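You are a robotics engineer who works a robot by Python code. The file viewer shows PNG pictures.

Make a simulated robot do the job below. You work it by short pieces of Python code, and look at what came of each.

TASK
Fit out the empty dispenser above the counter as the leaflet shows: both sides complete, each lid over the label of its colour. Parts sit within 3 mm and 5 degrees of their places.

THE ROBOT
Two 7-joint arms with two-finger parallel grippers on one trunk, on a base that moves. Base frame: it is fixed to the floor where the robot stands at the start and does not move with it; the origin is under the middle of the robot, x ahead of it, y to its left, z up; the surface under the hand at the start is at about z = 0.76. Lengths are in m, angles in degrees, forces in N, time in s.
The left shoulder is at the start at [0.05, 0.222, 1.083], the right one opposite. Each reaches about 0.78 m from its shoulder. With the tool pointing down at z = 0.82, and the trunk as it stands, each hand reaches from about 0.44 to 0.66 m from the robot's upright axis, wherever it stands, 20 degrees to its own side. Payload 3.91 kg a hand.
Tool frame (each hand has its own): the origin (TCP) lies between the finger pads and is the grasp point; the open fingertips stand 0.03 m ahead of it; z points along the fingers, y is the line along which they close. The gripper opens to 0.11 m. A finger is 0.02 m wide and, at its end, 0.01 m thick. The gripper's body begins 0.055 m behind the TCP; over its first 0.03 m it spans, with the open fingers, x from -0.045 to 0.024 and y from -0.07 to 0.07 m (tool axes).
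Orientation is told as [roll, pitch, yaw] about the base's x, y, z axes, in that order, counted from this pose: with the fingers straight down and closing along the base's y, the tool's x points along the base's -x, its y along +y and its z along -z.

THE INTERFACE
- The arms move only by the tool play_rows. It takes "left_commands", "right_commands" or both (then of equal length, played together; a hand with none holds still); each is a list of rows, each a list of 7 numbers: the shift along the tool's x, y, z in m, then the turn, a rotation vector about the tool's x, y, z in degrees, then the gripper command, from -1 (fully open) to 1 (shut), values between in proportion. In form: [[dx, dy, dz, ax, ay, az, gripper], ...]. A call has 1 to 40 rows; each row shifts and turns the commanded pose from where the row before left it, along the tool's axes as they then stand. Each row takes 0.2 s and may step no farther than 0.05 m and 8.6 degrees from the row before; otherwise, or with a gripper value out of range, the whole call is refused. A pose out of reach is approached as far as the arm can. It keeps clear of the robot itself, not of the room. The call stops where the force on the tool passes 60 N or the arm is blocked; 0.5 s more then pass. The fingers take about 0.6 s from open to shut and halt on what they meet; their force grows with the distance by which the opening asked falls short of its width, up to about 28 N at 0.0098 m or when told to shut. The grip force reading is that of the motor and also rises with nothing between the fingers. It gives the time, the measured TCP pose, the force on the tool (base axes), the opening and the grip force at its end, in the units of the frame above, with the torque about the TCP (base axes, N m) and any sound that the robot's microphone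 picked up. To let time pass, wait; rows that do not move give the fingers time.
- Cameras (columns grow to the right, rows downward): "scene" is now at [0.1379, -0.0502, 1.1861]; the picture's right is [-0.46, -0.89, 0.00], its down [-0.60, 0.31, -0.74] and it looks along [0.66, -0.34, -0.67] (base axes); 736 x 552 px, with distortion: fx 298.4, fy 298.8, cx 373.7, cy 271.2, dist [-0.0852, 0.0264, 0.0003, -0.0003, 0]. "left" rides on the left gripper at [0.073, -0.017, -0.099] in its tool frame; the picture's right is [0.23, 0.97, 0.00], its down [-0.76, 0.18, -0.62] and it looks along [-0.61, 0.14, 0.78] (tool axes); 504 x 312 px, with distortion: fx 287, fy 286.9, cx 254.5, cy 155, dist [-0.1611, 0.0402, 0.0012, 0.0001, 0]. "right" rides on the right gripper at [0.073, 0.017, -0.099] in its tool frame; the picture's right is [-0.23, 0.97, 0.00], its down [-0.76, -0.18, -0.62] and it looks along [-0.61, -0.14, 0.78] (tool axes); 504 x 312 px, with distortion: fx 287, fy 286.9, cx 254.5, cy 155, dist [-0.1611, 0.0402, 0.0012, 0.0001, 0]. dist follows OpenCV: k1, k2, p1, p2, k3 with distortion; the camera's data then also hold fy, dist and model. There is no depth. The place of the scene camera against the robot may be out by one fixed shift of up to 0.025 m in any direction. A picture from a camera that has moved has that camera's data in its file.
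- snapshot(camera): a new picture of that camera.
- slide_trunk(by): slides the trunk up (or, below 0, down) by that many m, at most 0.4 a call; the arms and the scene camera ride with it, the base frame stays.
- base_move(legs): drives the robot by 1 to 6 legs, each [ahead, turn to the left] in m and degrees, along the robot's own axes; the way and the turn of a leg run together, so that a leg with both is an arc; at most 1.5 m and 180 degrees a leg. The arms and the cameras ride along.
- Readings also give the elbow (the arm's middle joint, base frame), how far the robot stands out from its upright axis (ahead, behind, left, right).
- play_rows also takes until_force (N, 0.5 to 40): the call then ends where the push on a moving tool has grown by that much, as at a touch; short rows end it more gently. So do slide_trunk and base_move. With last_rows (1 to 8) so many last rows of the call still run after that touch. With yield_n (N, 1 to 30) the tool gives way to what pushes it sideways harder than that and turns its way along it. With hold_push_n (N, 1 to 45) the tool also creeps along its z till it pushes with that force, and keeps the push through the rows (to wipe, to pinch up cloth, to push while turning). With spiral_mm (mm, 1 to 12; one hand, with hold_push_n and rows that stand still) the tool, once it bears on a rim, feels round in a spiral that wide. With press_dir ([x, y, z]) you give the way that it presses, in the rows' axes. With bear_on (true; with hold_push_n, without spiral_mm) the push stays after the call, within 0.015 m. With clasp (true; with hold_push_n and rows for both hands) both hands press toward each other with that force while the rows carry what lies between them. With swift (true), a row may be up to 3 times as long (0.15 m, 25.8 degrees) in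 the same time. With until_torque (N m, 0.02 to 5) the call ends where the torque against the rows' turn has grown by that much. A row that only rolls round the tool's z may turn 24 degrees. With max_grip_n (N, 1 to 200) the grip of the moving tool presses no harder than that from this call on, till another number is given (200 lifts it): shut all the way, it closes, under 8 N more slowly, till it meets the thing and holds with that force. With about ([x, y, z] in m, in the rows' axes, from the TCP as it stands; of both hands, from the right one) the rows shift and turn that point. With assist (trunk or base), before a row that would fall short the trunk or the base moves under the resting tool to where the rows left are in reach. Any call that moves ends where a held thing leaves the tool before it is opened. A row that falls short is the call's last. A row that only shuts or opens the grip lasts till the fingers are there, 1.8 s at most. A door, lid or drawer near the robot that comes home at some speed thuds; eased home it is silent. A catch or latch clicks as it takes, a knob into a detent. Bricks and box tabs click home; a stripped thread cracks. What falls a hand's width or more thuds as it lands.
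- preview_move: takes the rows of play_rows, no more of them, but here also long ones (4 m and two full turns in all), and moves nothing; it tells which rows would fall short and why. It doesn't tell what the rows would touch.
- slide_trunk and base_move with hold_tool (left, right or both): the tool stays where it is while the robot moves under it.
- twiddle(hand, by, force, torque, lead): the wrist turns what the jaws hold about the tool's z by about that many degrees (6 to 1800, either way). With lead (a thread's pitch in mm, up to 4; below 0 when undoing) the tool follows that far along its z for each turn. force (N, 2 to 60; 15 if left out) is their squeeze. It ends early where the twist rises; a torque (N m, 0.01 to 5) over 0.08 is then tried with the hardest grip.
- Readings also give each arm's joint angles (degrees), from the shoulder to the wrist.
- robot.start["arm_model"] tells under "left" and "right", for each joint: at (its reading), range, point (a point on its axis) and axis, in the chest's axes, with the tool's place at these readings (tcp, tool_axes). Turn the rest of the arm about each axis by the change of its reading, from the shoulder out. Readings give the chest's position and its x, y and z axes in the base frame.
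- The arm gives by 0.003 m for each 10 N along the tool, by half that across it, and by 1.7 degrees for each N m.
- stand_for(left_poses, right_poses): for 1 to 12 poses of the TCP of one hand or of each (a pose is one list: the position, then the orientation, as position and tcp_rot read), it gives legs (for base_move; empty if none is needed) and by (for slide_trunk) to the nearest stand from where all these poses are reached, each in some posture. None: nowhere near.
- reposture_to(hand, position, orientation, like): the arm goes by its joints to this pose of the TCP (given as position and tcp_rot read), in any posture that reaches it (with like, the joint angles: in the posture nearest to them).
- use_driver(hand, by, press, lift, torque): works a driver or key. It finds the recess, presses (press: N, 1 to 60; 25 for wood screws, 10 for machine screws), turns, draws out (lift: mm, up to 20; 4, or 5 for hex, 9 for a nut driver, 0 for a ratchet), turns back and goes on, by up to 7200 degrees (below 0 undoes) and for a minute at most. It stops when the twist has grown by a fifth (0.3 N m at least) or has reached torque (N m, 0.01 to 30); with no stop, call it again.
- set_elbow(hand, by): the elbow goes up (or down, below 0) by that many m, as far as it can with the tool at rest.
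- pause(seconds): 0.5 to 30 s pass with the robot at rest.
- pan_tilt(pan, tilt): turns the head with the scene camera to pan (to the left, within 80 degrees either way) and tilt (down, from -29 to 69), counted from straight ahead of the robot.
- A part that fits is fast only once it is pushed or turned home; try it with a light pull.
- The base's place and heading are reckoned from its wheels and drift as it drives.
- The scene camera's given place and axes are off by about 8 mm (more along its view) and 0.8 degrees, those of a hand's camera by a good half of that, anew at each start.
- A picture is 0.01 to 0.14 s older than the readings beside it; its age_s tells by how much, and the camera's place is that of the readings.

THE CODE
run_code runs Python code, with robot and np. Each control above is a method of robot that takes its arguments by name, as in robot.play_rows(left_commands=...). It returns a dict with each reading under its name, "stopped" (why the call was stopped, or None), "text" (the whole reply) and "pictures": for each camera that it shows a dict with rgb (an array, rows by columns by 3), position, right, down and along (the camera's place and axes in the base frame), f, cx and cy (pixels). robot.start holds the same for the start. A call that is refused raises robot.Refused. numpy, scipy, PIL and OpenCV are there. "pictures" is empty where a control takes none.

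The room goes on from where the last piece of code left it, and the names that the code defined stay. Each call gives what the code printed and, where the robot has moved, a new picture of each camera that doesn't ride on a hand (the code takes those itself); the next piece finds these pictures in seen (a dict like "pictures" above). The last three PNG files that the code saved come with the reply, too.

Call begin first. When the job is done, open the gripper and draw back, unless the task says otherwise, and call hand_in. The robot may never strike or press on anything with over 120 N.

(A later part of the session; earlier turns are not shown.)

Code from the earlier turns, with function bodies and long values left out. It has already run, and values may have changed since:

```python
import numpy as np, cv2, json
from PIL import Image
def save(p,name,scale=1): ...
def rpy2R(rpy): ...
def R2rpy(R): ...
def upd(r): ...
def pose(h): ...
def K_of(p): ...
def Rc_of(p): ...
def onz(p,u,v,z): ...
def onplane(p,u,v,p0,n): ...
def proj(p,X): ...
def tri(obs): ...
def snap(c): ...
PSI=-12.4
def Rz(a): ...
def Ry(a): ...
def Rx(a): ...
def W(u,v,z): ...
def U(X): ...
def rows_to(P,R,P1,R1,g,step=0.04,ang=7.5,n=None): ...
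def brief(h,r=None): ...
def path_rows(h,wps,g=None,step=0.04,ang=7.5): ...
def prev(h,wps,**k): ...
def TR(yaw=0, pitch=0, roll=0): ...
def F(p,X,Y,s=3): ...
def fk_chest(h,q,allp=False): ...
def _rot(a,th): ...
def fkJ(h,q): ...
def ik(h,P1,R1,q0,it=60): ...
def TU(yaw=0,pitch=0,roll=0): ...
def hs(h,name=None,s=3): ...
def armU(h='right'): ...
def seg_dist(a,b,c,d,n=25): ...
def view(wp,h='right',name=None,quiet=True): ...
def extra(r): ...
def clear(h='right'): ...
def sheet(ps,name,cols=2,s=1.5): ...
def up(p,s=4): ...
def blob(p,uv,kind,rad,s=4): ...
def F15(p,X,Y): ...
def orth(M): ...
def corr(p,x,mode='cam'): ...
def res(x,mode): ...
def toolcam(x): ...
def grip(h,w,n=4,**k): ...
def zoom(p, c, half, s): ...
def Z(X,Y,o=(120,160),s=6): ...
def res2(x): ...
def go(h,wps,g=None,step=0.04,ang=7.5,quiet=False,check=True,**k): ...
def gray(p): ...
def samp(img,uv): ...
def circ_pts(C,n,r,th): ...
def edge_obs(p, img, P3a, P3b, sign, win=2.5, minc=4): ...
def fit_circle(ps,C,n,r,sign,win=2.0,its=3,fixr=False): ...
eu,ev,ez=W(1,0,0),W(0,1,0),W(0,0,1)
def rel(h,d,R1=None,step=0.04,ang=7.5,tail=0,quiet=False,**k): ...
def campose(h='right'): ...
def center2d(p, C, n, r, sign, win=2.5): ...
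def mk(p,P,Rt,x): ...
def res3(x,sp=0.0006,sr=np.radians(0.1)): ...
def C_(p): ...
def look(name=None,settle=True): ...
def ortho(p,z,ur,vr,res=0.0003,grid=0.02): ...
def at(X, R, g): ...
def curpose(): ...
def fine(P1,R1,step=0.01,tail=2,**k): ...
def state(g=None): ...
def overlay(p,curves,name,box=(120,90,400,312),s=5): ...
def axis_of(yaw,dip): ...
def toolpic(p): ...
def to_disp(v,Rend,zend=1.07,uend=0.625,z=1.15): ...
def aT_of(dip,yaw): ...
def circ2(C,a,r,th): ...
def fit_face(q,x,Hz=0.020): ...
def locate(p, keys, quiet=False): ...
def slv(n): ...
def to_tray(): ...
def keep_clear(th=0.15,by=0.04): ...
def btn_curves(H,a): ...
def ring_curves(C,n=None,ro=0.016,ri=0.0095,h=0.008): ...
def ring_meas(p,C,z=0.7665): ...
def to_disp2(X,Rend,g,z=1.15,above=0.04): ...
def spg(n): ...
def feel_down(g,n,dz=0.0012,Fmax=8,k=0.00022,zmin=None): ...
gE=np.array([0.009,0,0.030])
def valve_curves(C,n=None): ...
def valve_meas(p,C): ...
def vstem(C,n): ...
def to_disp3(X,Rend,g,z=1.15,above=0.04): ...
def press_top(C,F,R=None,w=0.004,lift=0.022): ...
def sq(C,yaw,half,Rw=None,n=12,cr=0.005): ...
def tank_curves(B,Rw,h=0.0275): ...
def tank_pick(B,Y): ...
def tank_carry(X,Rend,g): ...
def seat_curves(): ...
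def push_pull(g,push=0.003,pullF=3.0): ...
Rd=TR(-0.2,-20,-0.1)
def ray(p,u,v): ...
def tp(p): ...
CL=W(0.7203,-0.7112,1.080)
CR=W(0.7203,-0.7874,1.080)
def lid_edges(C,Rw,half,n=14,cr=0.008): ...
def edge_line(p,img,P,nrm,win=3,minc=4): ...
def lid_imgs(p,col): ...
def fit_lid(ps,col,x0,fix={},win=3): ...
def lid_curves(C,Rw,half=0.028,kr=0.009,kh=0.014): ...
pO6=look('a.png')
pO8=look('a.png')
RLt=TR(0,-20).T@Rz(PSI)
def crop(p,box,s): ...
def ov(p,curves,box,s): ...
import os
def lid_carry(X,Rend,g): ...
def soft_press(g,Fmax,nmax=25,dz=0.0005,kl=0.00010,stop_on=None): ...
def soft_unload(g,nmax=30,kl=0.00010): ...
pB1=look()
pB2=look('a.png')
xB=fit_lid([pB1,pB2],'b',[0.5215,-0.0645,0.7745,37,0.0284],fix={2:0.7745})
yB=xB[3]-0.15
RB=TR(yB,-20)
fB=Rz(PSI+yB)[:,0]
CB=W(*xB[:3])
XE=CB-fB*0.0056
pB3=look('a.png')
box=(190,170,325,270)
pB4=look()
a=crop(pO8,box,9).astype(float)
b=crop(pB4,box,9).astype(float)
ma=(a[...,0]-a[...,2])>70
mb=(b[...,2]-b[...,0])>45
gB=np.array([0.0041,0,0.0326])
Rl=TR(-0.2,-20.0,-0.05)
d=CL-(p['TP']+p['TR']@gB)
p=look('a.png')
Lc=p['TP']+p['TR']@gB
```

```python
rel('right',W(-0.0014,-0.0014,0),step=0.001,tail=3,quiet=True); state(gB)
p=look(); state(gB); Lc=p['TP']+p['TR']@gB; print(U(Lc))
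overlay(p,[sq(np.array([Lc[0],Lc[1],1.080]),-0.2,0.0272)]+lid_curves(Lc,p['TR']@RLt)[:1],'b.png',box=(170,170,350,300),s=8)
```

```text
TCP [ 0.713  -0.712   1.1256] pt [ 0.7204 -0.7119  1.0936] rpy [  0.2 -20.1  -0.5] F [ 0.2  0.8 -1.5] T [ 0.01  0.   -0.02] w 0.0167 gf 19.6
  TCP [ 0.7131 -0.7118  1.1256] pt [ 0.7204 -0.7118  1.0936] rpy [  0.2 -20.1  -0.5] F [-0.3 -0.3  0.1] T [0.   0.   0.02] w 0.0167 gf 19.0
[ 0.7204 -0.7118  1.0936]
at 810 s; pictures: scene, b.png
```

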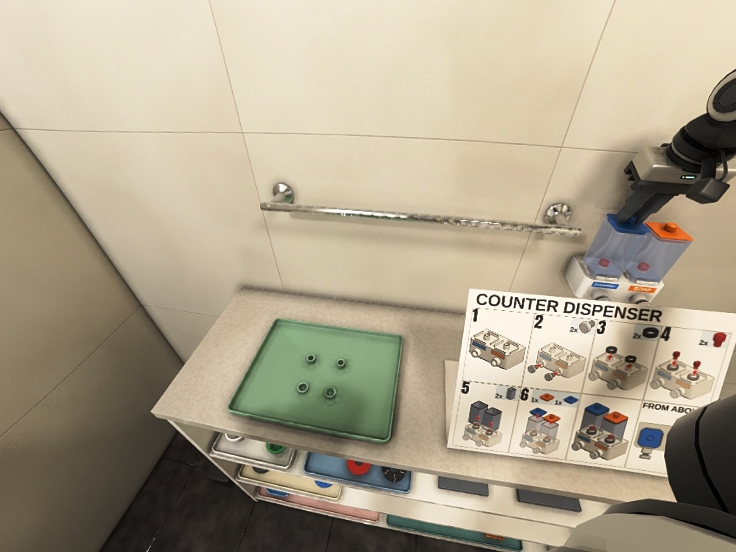

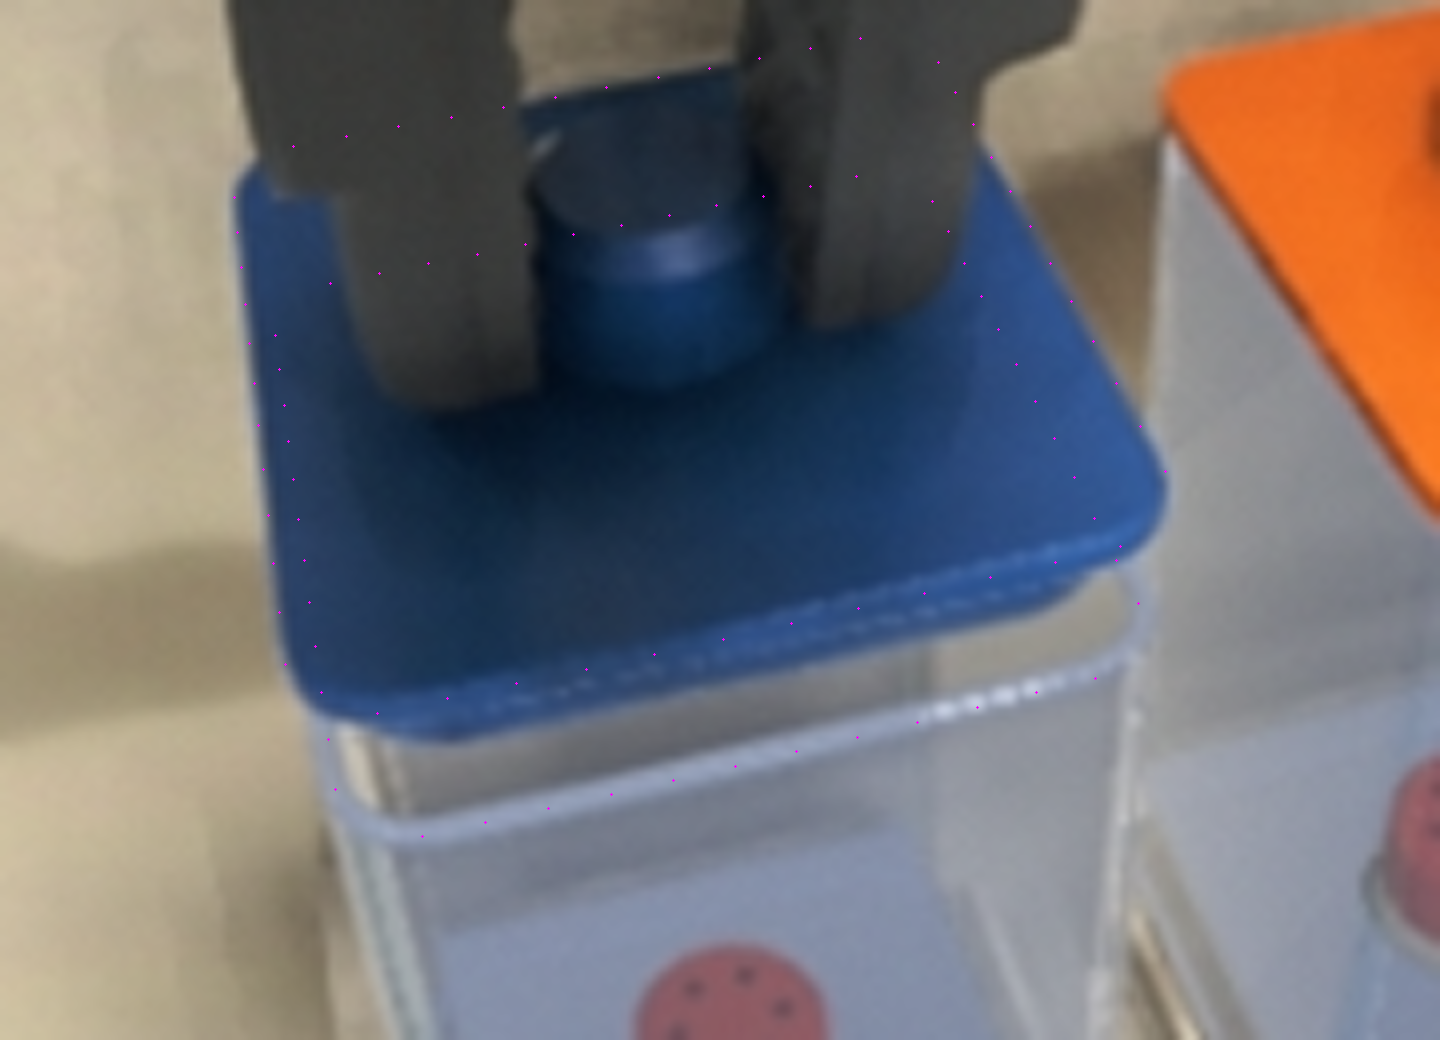

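```python
r=rel('right',W(0,0.0001,-0.0075),step=0.001,until_force=2,quiet=True); state(gB)
r=rel('right',[0,0,0],tail=3,quiet=True); state(gB)
print(soft_press(gB,5,nmax=14,stop_on='pop'))
p=look('a.png'); state(gB)
```

```text
['heard: pop', "stopped in row 7 (right hand): the force on the tool changed by as much as was asked; the commanded pose now lies on the row's line, as far along as the tool got"]
  TCP [ 0.712  -0.7112  1.1226] pt [ 0.7193 -0.7111  1.0906] rpy [  0.2 -20.   -0.4] F [-0.   0.1 -0.5] T [ 0.    0.   -0.01] w 0.0167 gf 19.5
  TCP [ 0.7123 -0.7124  1.1208] pt [ 0.7196 -0.7124  1.0888] rpy [  0.1 -20.   -0.4] F [-0.6  0.3  0.7] T [ 0.   -0.01  0.01] w 0.0167 gf 19.7
  TCP [ 0.7123 -0.7126  1.121 ] pt [ 0.7195 -0.7125  1.089 ] rpy [  0.1 -20.   -0.4] F [ 0.2 -0.8  0.1] T [-0.03 -0.02  0.  ] w 0.0167 gf 19.9
  TCP [ 0.7115 -0.7119  1.1198] pt [ 0.7188 -0.7119  1.0877] rpy [  0.1 -20.   -0.5] F [ 1.  -0.5  0.3] T [0.02 0.   0.02] w 0.0167 gf 19.4
  TCP [ 0.7115 -0.7119  1.1198] pt [ 0.7188 -0.7118  1.0877] rpy [  0.2 -20.   -0.5] F [-1.3 -0.3  0.1] T [ 0.04 -0.01  0.  ] w 0.0167 gf 19.6
  TCP [ 0.7123 -0.7114  1.1195] pt [ 0.7196 -0.7114  1.0875] rpy [  0.2 -20.1  -0.4] F [-0.5 -0.1 -0.5] T [-0.    0.01 -0.03] w 0.0167 gf 20.1
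  TCP [ 0.7122 -0.7116  1.1196] pt [ 0.7196 -0.7115  1.0875] rpy [  0.2 -20.1  -0.4] F [-0.1  0.6  0.1] T [-0.01  0.03  0.01] w 0.0167 gf 19.7
  TCP [ 0.7127 -0.7121  1.118 ] pt [ 0.7201 -0.712   1.086 ] rpy [  0.2 -20.   -0.4] F [ 1.6 -0.5  0.5] T [-0.02 -0.01 -0.01] w 0.0167 gf 19.9
  TCP [ 0.7127 -0.7121  1.118 ] pt [ 0.7201 -0.712   1.086 ] rpy [  0.2 -20.   -0.4] F [-0.   0.5 -0.1] T [-0.01  0.02  0.03] w 0.0167 gf 19.5
  TCP [ 0.7126 -0.7115  1.1165] pt [ 0.7199 -0.7114  1.0844] rpy [  0.2 -20.   -0.4] F [-0.2 -0.4 -0.9] T [-0.01  0.01 -0.01] w 0.0167 gf 19.3
  TCP [ 0.7126 -0.7116  1.1165] pt [ 0.7199 -0.7115  1.0844] rpy [  0.2 -20.   -0.5] F [ 1.   0.3 -0.3] T [ 0.03 -0.01  0.  ] w 0.0167 gf 19.6
  TCP [ 0.7123 -0.7116  1.1155] pt [ 0.7196 -0.7116  1.0834] rpy [  0.2 -20.   -0.4] F [-0.6 -0.  -0.6] T [-0.01  0.02  0.04] w 0.0167 gf 19.4
  TCP [ 0.7123 -0.7117  1.1155] pt [ 0.7196 -0.7117  1.0834] rpy [  0.2 -20.   -0.4] F [-0.4 -0.3  0.5] T [-0.03 -0.02  0.01] w 0.0167 gf 19.8
  TCP [ 0.7122 -0.7116  1.1153] pt [ 0.7195 -0.7117  1.0833] rpy [ -0.  -20.   -0.3] F [ 0.2 -0.4  1.9] T [-0.11  0.01  0.03] w 0.0167 gf 19.7
  TCP [ 0.7123 -0.7117  1.1151] pt [ 0.7197 -0.7119  1.0831] rpy [ -0.2 -20.1  -0.2] F [ 0.5 -0.5  1.6] T [-0.1  -0.01  0.02] w 0.0167 gf 19.5
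  TCP [ 0.7123 -0.7116  1.1151] pt [ 0.7197 -0.7118  1.0831] rpy [ -0.2 -20.1  -0.2] F [ 0.8 -0.1  3.2] T [-0.04 -0.05  0.  ] w 0.0167 gf 19.3
[]
  TCP [ 0.7123 -0.7116  1.1151] pt [ 0.7197 -0.7118  1.0831] rpy [ -0.2 -20.1  -0.2] F [ 0.9 -0.5  2.6] T [-0.04 -0.01  0.03] w 0.0167 gf 19.8
at 827 s; pictures: scene, a.png
```

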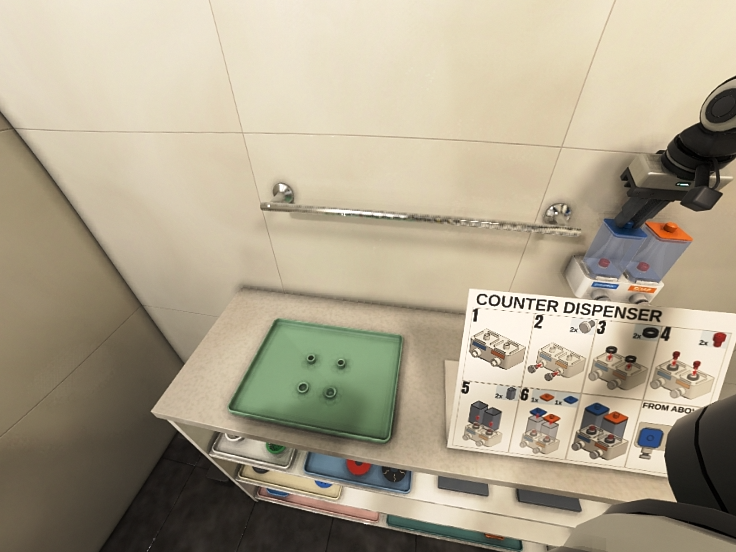

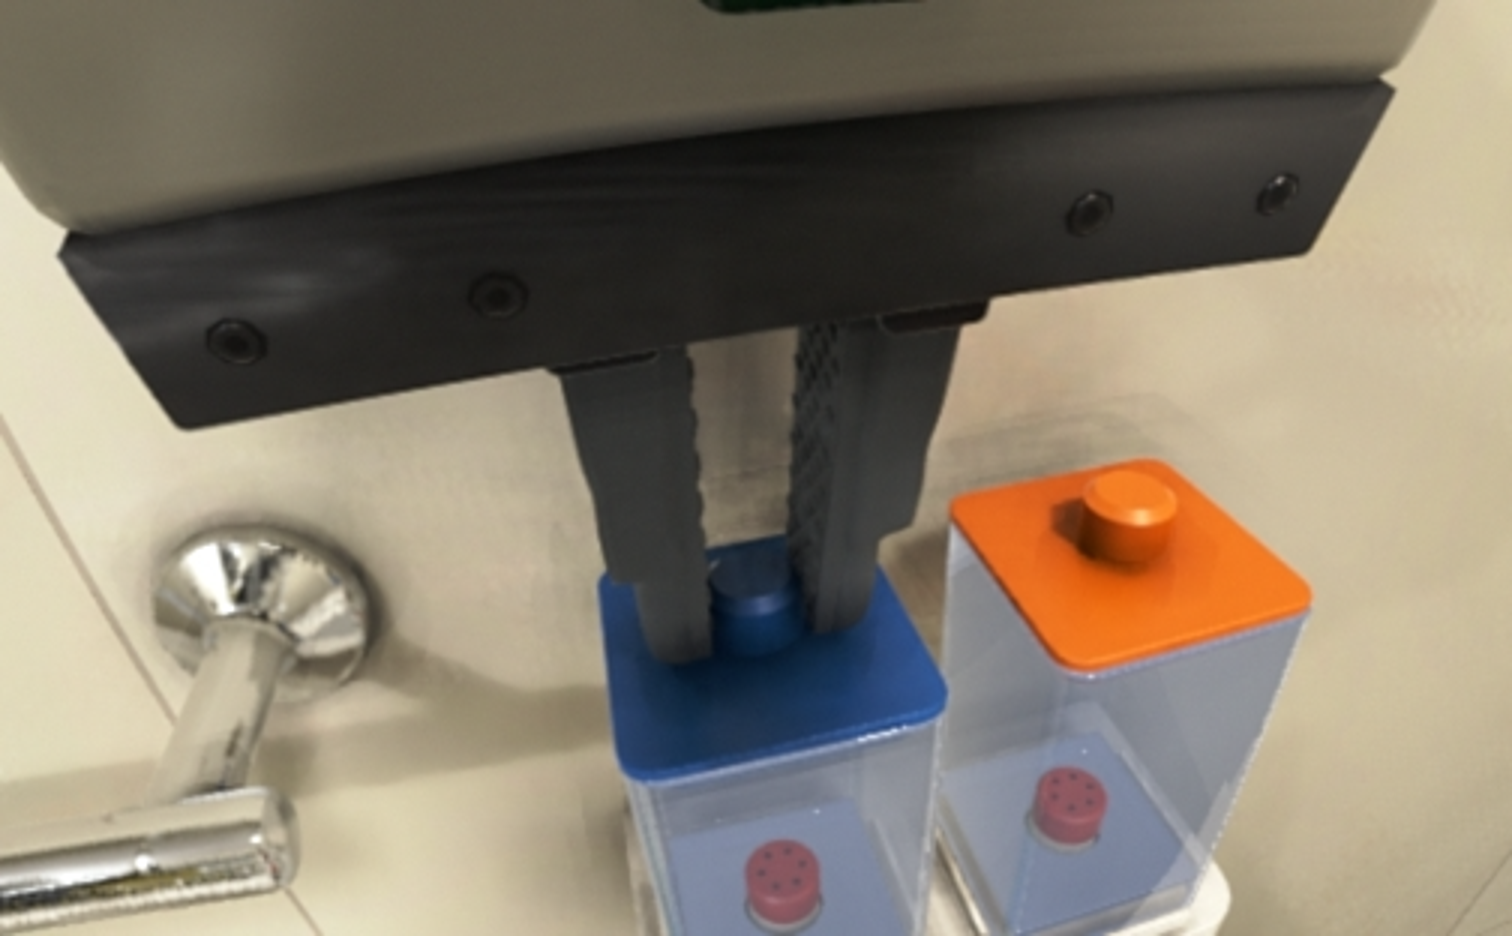

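```python
print(soft_press(gB,8,nmax=10,stop_on='snap'))
p=look('a.png'); state(gB)
```

```text
['heard: snap']
  TCP [ 0.7124 -0.7115  1.1152] pt [ 0.7199 -0.7116  1.0832] rpy [ -0.1 -20.4  -0.3] F [ 1.8 -1.8  4.8] T [-0.06 -0.02  0.  ] w 0.0167 gf 19.1
['heard: snap']
  TCP [ 0.7124 -0.7115  1.1152] pt [ 0.7199 -0.7116  1.0832] rpy [ -0.1 -20.4  -0.3] F [2.2 0.4 5.6] T [-0.06 -0.05 -0.02] w 0.0167 gf 19.1
at 828 s; pictures: scene, a.png
```

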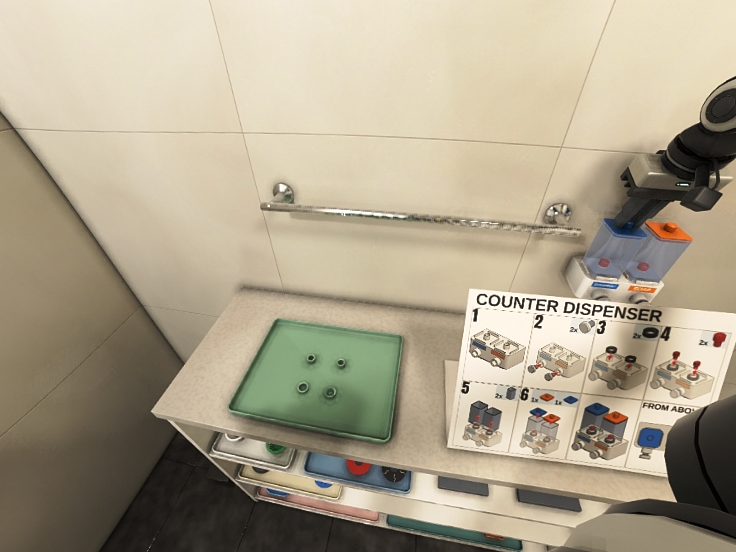

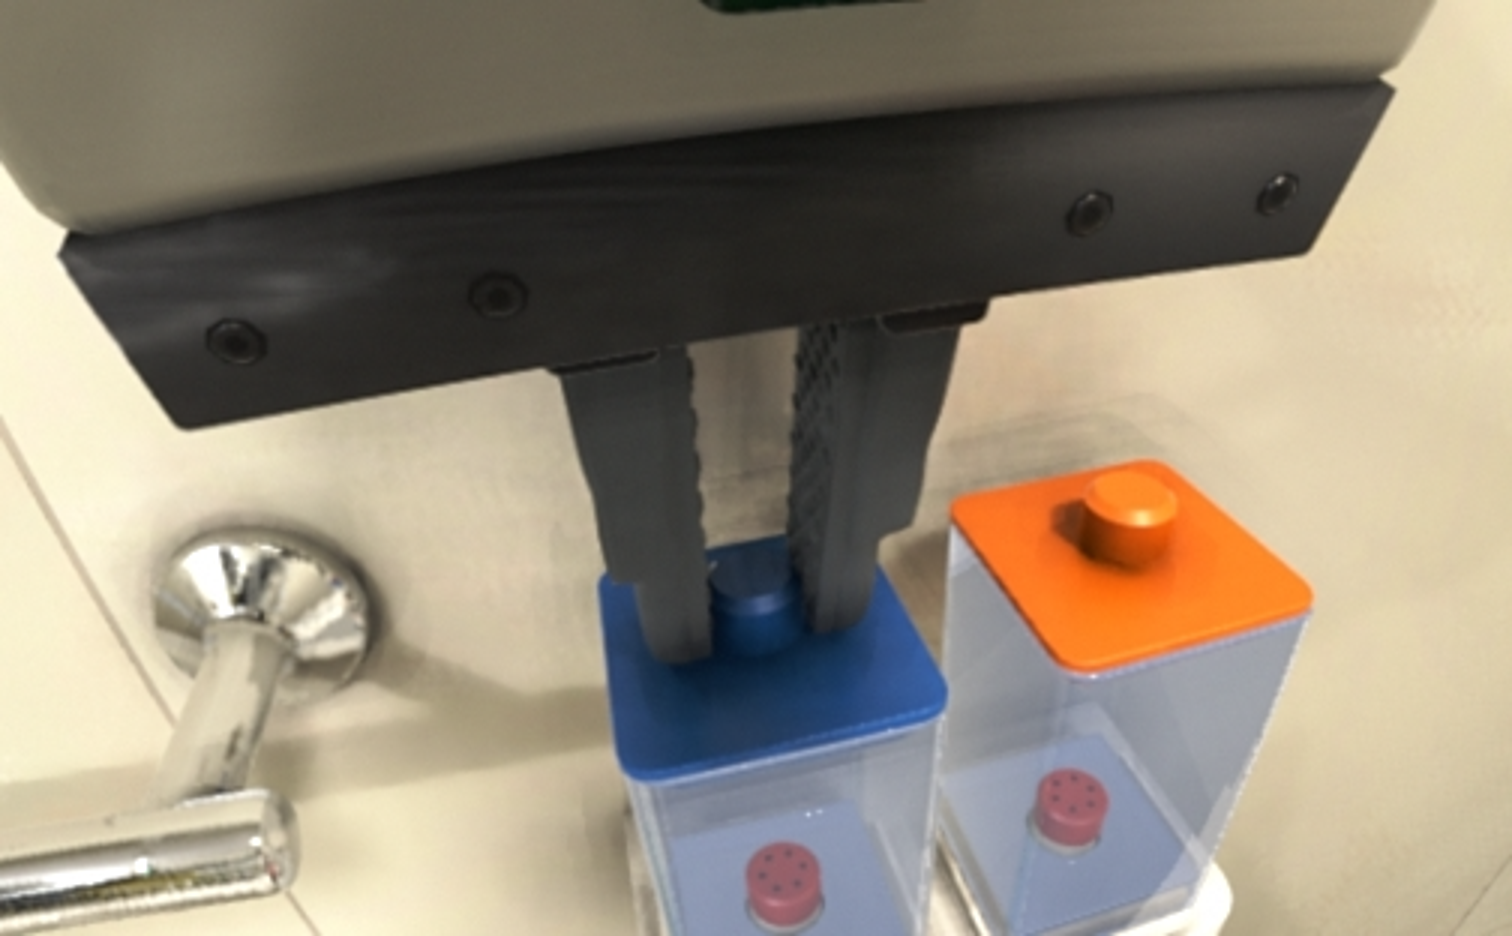

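```python
soft_unload(gB,nmax=12)
r=rel('right',[0,0,0.0002],tail=3,quiet=True); state(gB)
grip('right',0.030,n=4); state(gB)
rel('right',W(0,0,0.024),step=0.003,quiet=True); state(gB)
p=look('a.png')
grip('right',0.10,n=4)
go('right',[(W(0.66,-0.75,1.16),Rd)],step=0.02); clear()
pF1=look('b.png')
```

```text
TCP [ 0.7125 -0.7116  1.1152] pt [ 0.7199 -0.7117  1.0832] rpy [ -0.1 -20.3  -0.3] F [ 1.3 -0.6  2.1] T [-0.06 -0.09 -0.02] w 0.0167 gf 19.9
  TCP [ 0.7124 -0.7116  1.1152] pt [ 0.7199 -0.7117  1.0832] rpy [ -0.1 -20.3  -0.3] F [ 0.6 -0.2  1.5] T [-0.02 -0.05  0.  ] w 0.0167 gf 19.2
  TCP [ 0.712  -0.7107  1.1156] pt [ 0.7193 -0.7107  1.0836] rpy [  0.  -20.   -0.4] F [-0.2  0.7  0.1] T [-0.03 -0.04  0.01] w 0.0167 gf 19.7
  TCP [ 0.712  -0.7107  1.1156] pt [ 0.7193 -0.7108  1.0836] rpy [  0.  -20.   -0.4] F [ 0.2  0.9 -0.5] T [-0.03 -0.02 -0.04] w 0.0167 gf 20.2
  TCP [ 0.712  -0.7107  1.1156] pt [ 0.7193 -0.7108  1.0836] rpy [  0.  -20.   -0.4] F [-0.2 -0.6 -0.1] T [-0.02  0.04 -0.02] w 0.0301 gf 0.1
  TCP [ 0.7129 -0.7111  1.1403] pt [ 0.7202 -0.7111  1.1083] rpy [ -0.  -20.1  -0.3] F [-0.8  0.9  0.2] T [ 0.01 -0.01 -0.01] w 0.0301 gf 0.0
right t 838.2 U [ 0.6597 -0.7512  1.1596] rpy [0.0, -20.1, -12.7] F [0.1, 0.4, -0.6] T [0.01, 0.01, -0.04] w 0.1 gf 0.1 stop None
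  q [96.0, 120.7, -73.4, 88.5, 82.3, -91.8, 10.5] elbow [ 0.329 -0.782  1.232] {'top': 0.284, 'side': 0.406, 'rail': 0.312}
at 839 s; pictures: scene, a.png, b.png
```

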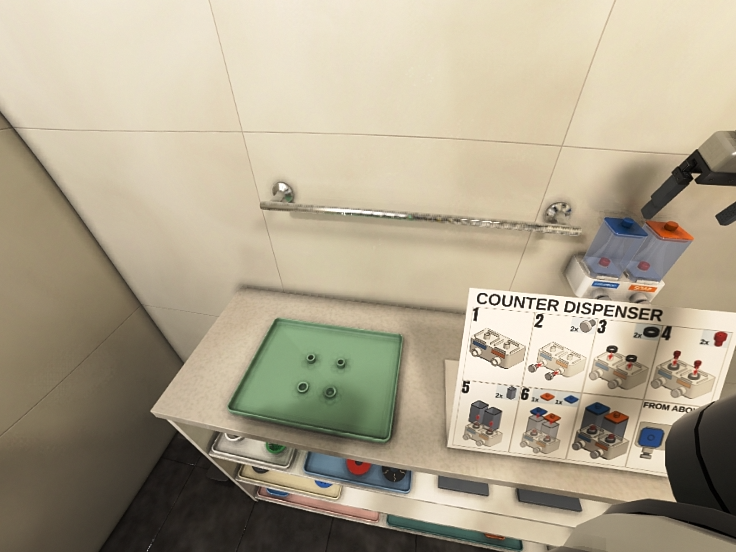

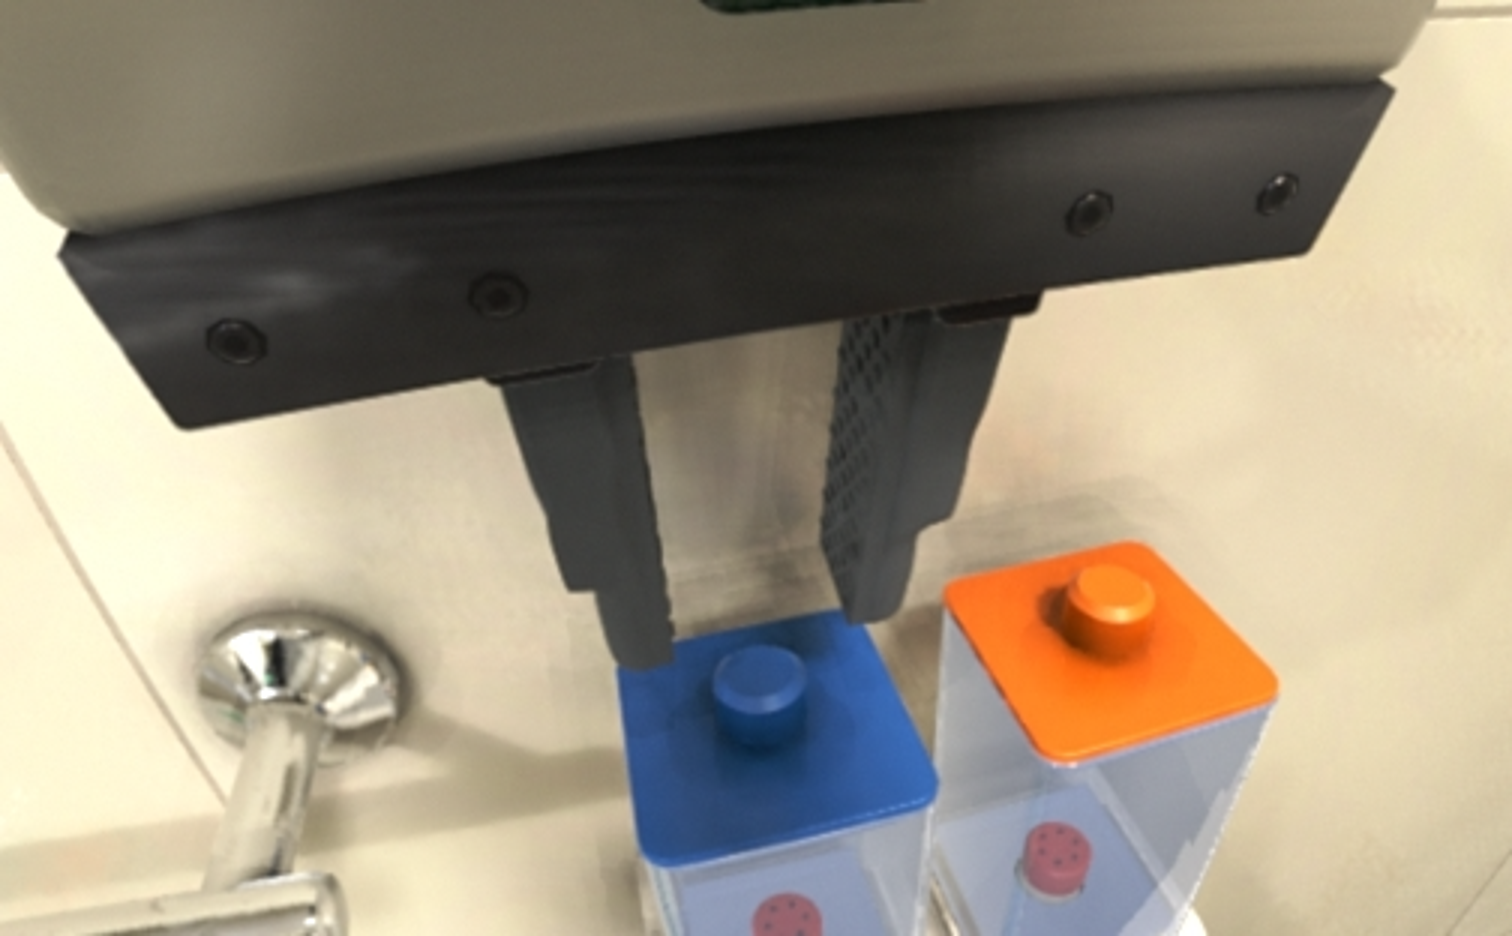

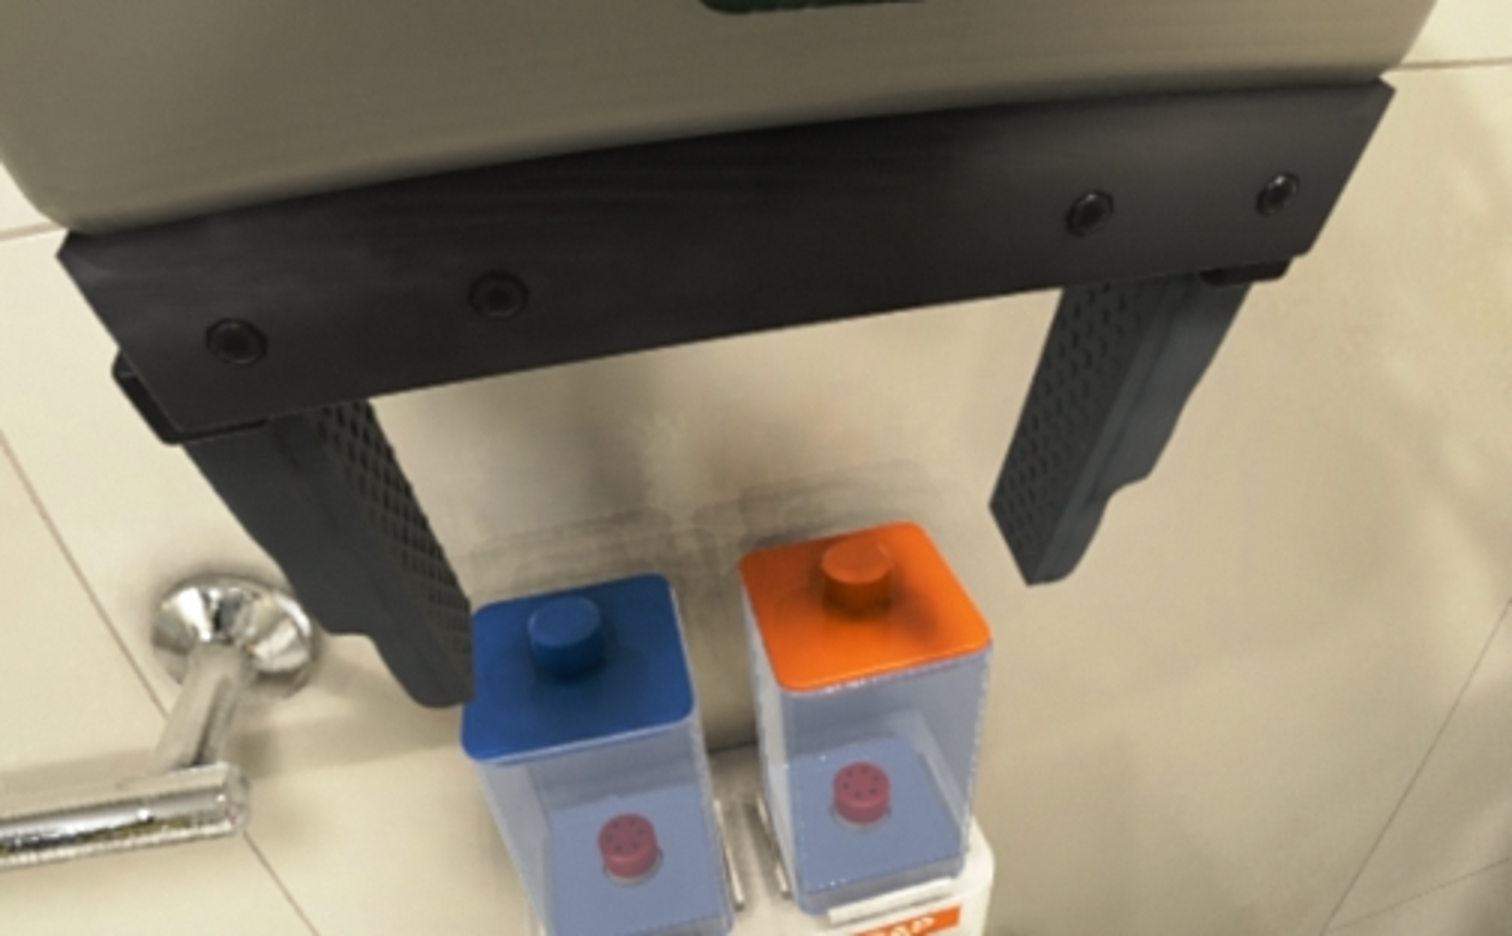

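```python
go('right',[(W(0.615,-0.75,1.145),TR(0,-10))],step=0.02); clear()
pF2=look('a.png'); state()
for col,C in (('b',CL),('o',CR)):
    u=U(C); fit_lid([pF1,pF2],col,[u[0],u[1],1.0835,-0.2,0.0283],fix={4:0.0283})
cv=[sq(CL+ez*0.0035,-0.2,0.028),sq(CR+ez*0.0035,-0.2,0.028),sq(CL-ez*0.1,-0.2,0.028),sq(CR-ez*0.1,-0.2,0.028)]
overlay(pF2,cv,'b.png',box=(140,110,360,312),s=5)
sc=robot.snapshot(camera='scene')['pictures']['scene']['rgb']
Image.fromarray(cv2.resize(sc[195:480,440:736],None,fx=4,fy=4,interpolation=cv2.INTER_CUBIC)).save('c.png')
```

```text
right t 839.7 U [ 0.6132 -0.751   1.1452] rpy [-0.4, -9.8, -12.2] F [-0.3, 0.4, -0.7] T [-0.01, 0.01, -0.03] w 0.1 gf 0.2 stop None
  q [93.3, 124.0, -73.6, 92.1, 86.4, -99.7, 11.2] elbow [ 0.312 -0.787  1.238] {'top': 0.289, 'side': 0.407, 'rail': 0.312}
  TCP [ 0.6141 -0.752   1.1454] pt None rpy [-0.4 -9.7  0.2] F [0.9 0.9 0.1] T [ 0.01  0.   -0.01] w 0.1 gf 0.0
lid [ 0.7234 -0.7112  1.0799 -0.6717  0.0283] rms 0.73 87
lid [ 0.721  -0.7877  1.0826 -0.1962  0.0283] rms 0.59 112
at 840 s; pictures: scene, a.png, b.png, c.png
```

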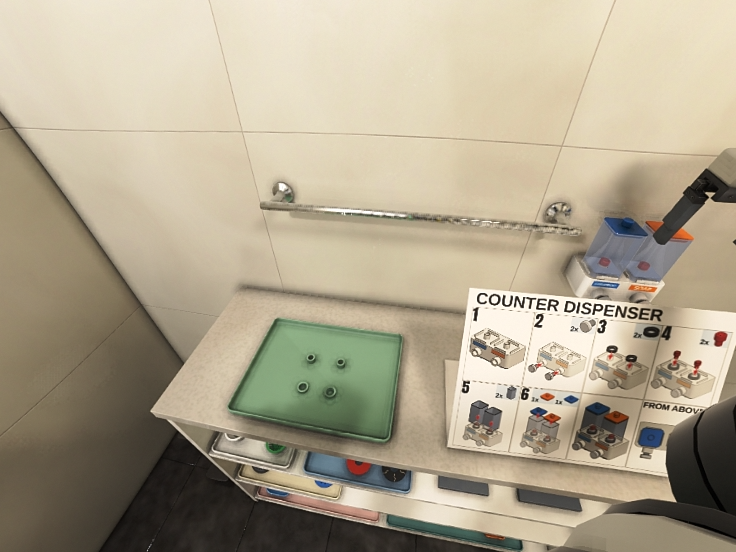

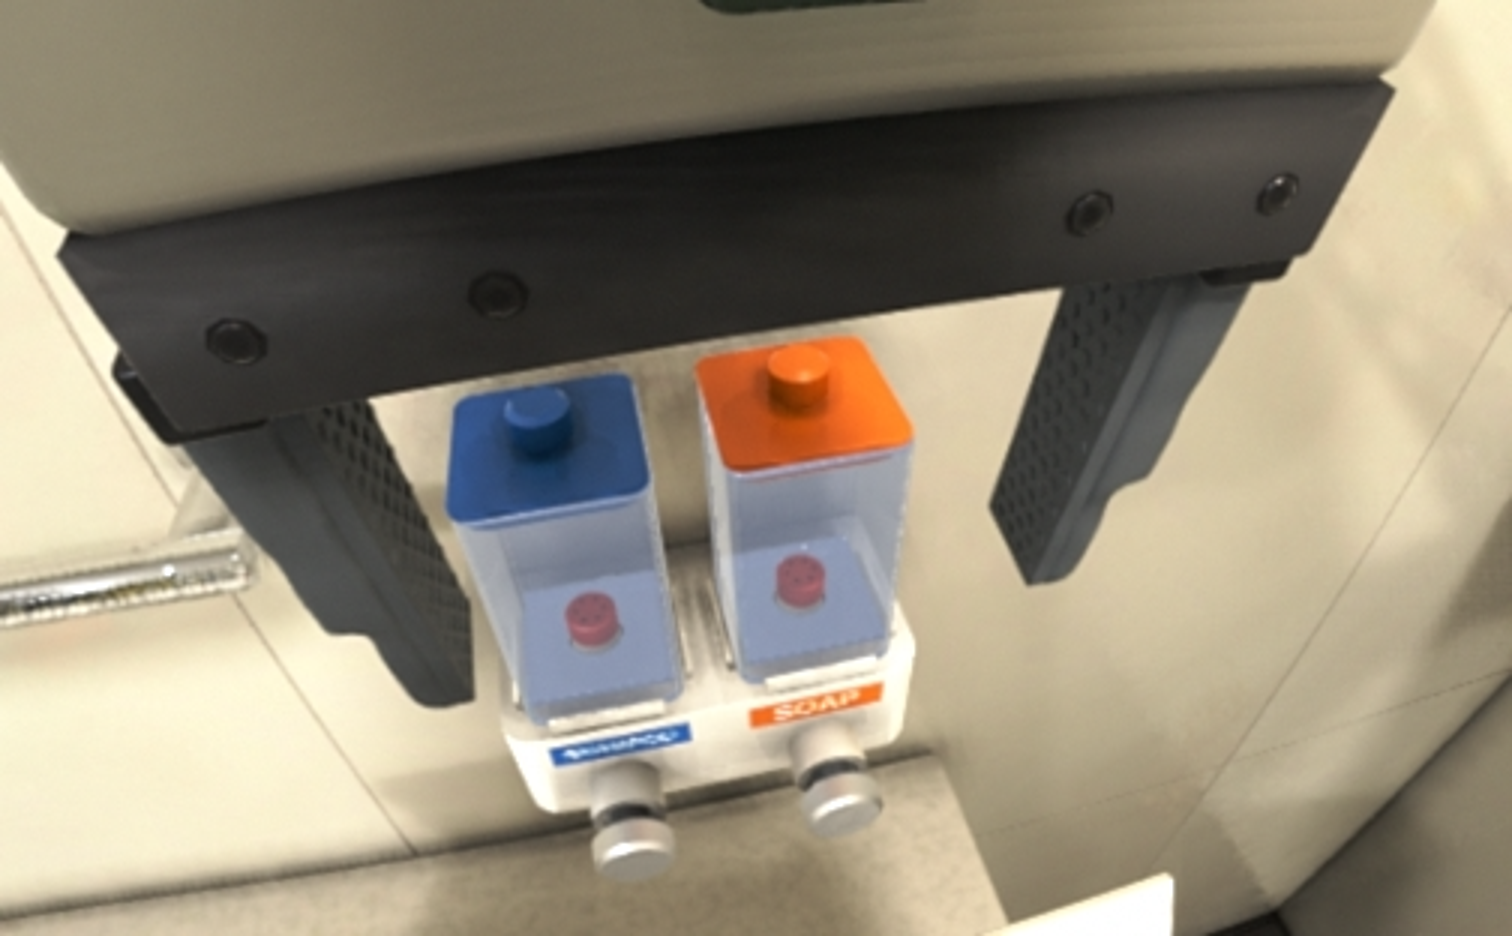

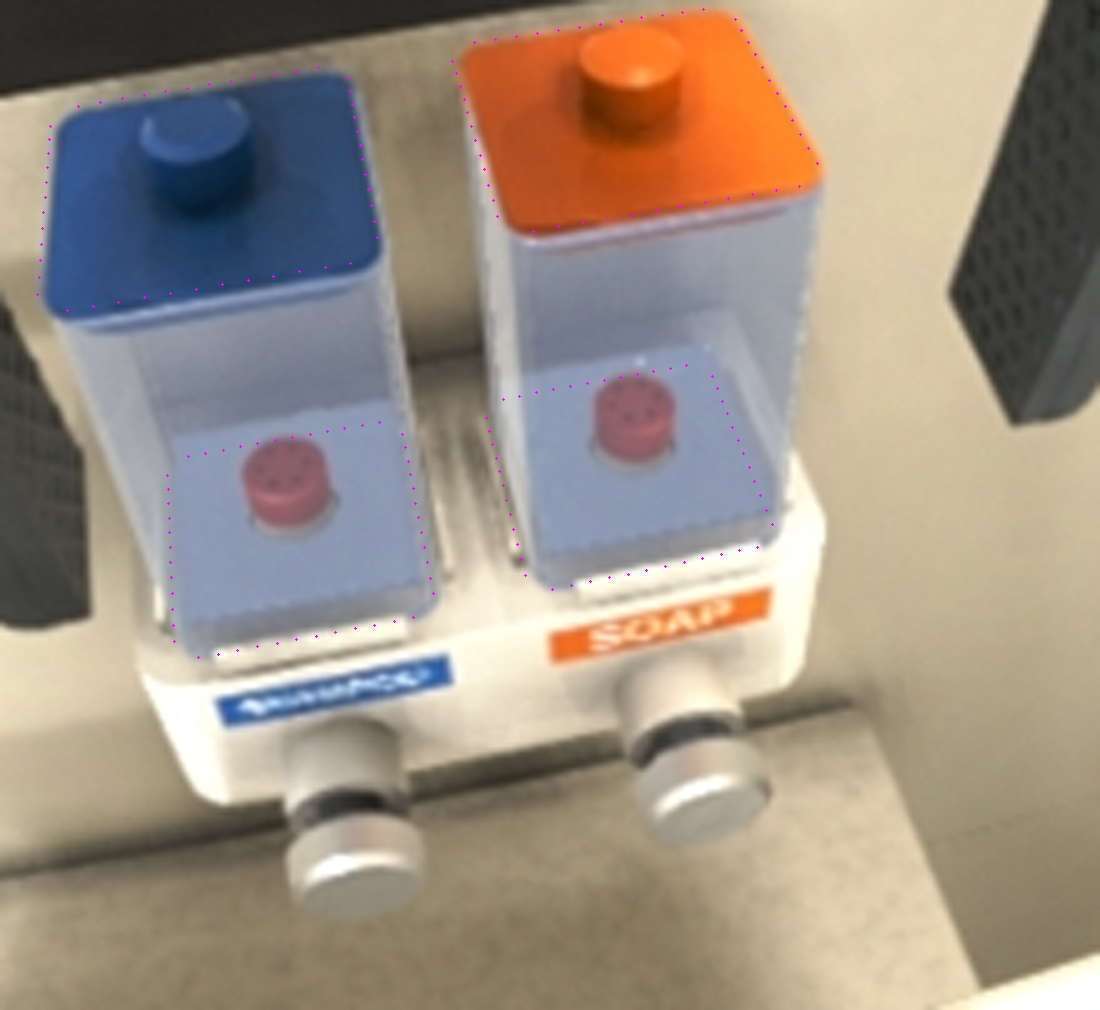

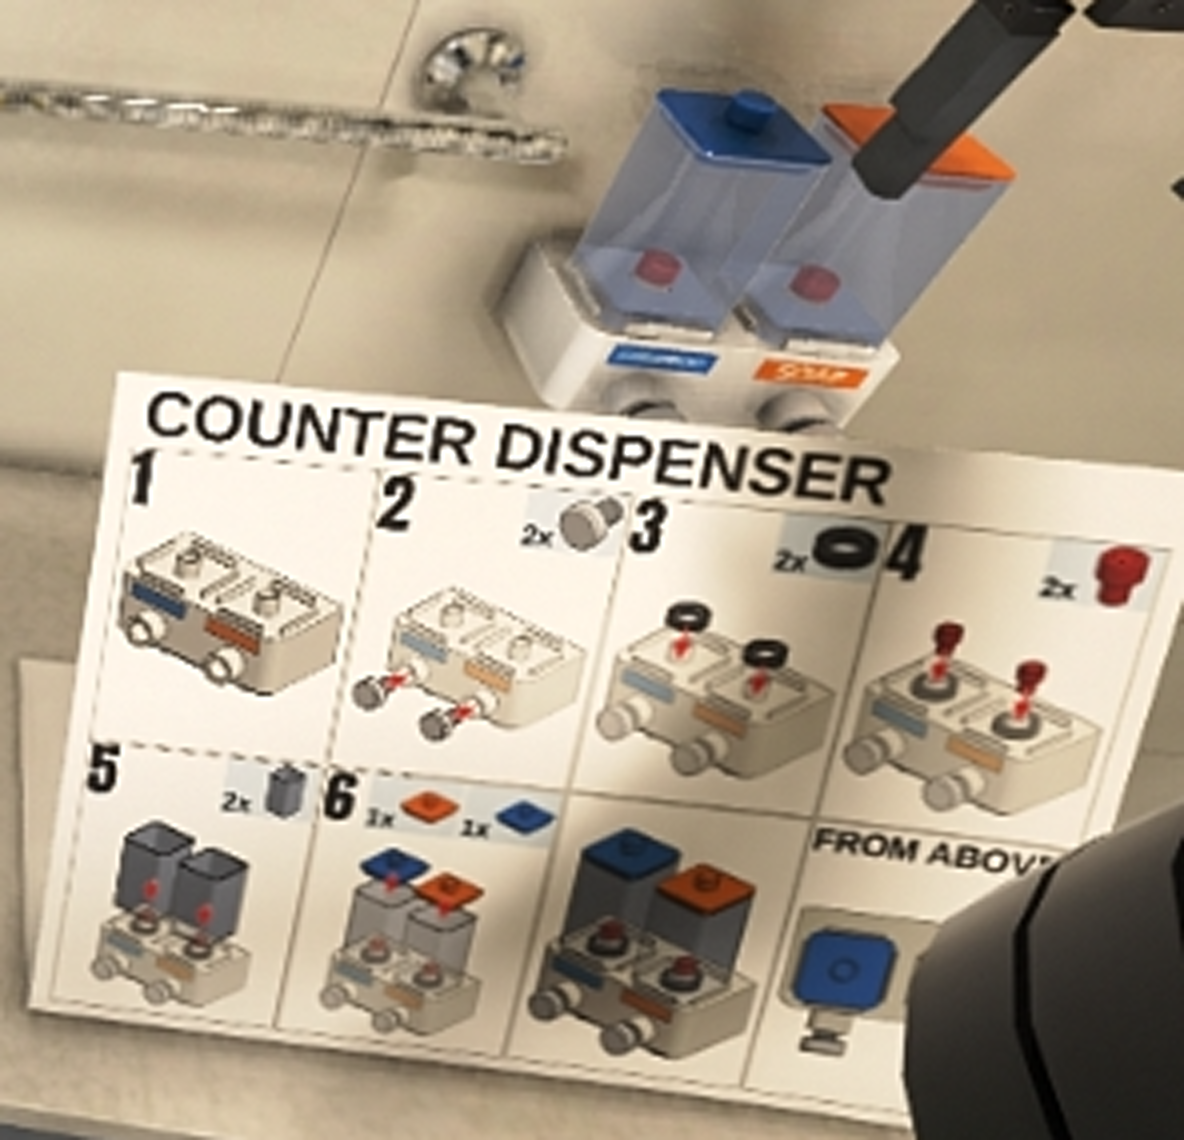

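```python
for col,C in (('b',CL),('o',CR)):
    u=U(C); x=fit_lid([pF1,pF2],col,[u[0],u[1],1.0832,-0.2,0.0283],fix={2:1.0832,4:0.0283}); print(' off mm',np.round((x[:2]-u[:2])*1000,1))
grip('right',0.11,n=3)
go('right',[(W(0.58,-0.78,1.19),TR(0,-18))],step=0.02); clear()
r=upd(robot.pause(seconds=3)); extra(r)
p=look('a.png'); state()
```

```text
lid [ 0.7189 -0.7119  1.0832 -0.7031  0.0283] rms 0.81 83
 off mm [-1.4 -0.7]
lid [ 0.7202 -0.7875  1.0832 -0.2264  0.0283] rms 0.61 113
 off mm [-0.1 -0.1]
right t 842.5 U [ 0.5781 -0.7793  1.1889] rpy [0.1, -18.3, -12.7] F [-0.1, -0.1, -0.2] T [0.0, -0.03, -0.04] w 0.1101 gf 0.0 stop None
  q [96.3, 132.3, -65.5, 97.1, 86.6, -101.3, 7.3] elbow [ 0.269 -0.794  1.228] {'top': 0.329, 'side': 0.407, 'rail': 0.379}
  TCP [ 0.5787 -0.7791  1.1887] pt None rpy [  0.2 -18.3  -0.4] F [-0.4  0.2 -0.6] T [ 0.03 -0.    0.  ] w 0.1101 gf 0.1
at 846 s; pictures: scene, a.png
```

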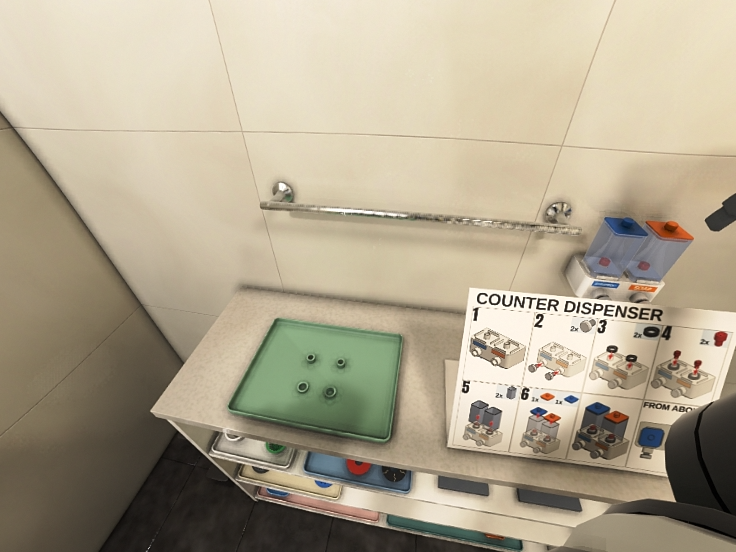

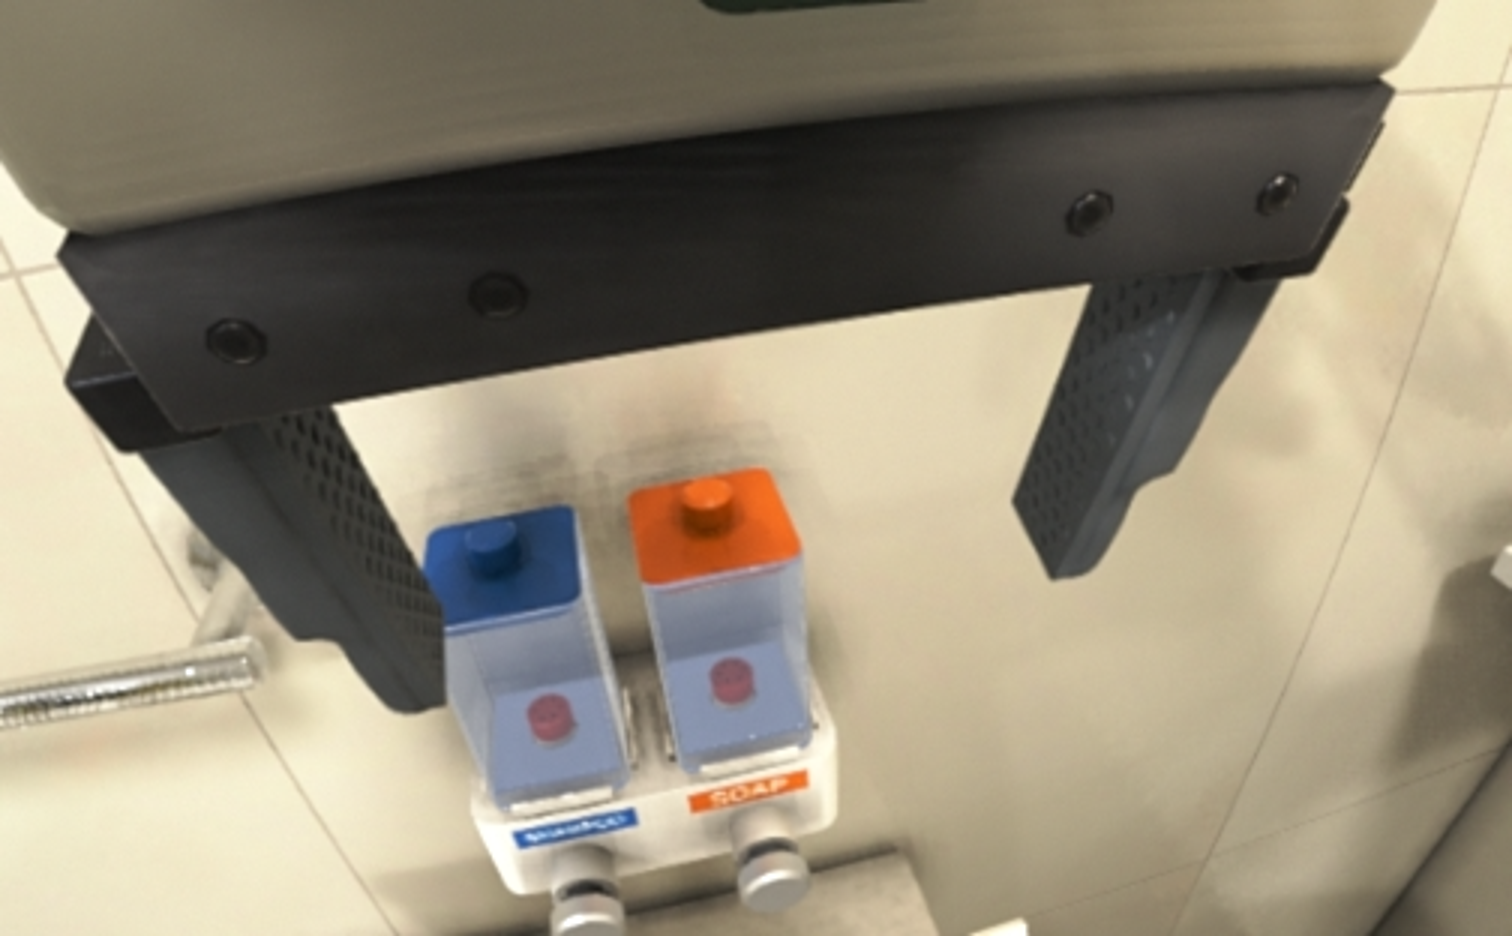

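Request:
hand_in()

```text
Handed in.
```

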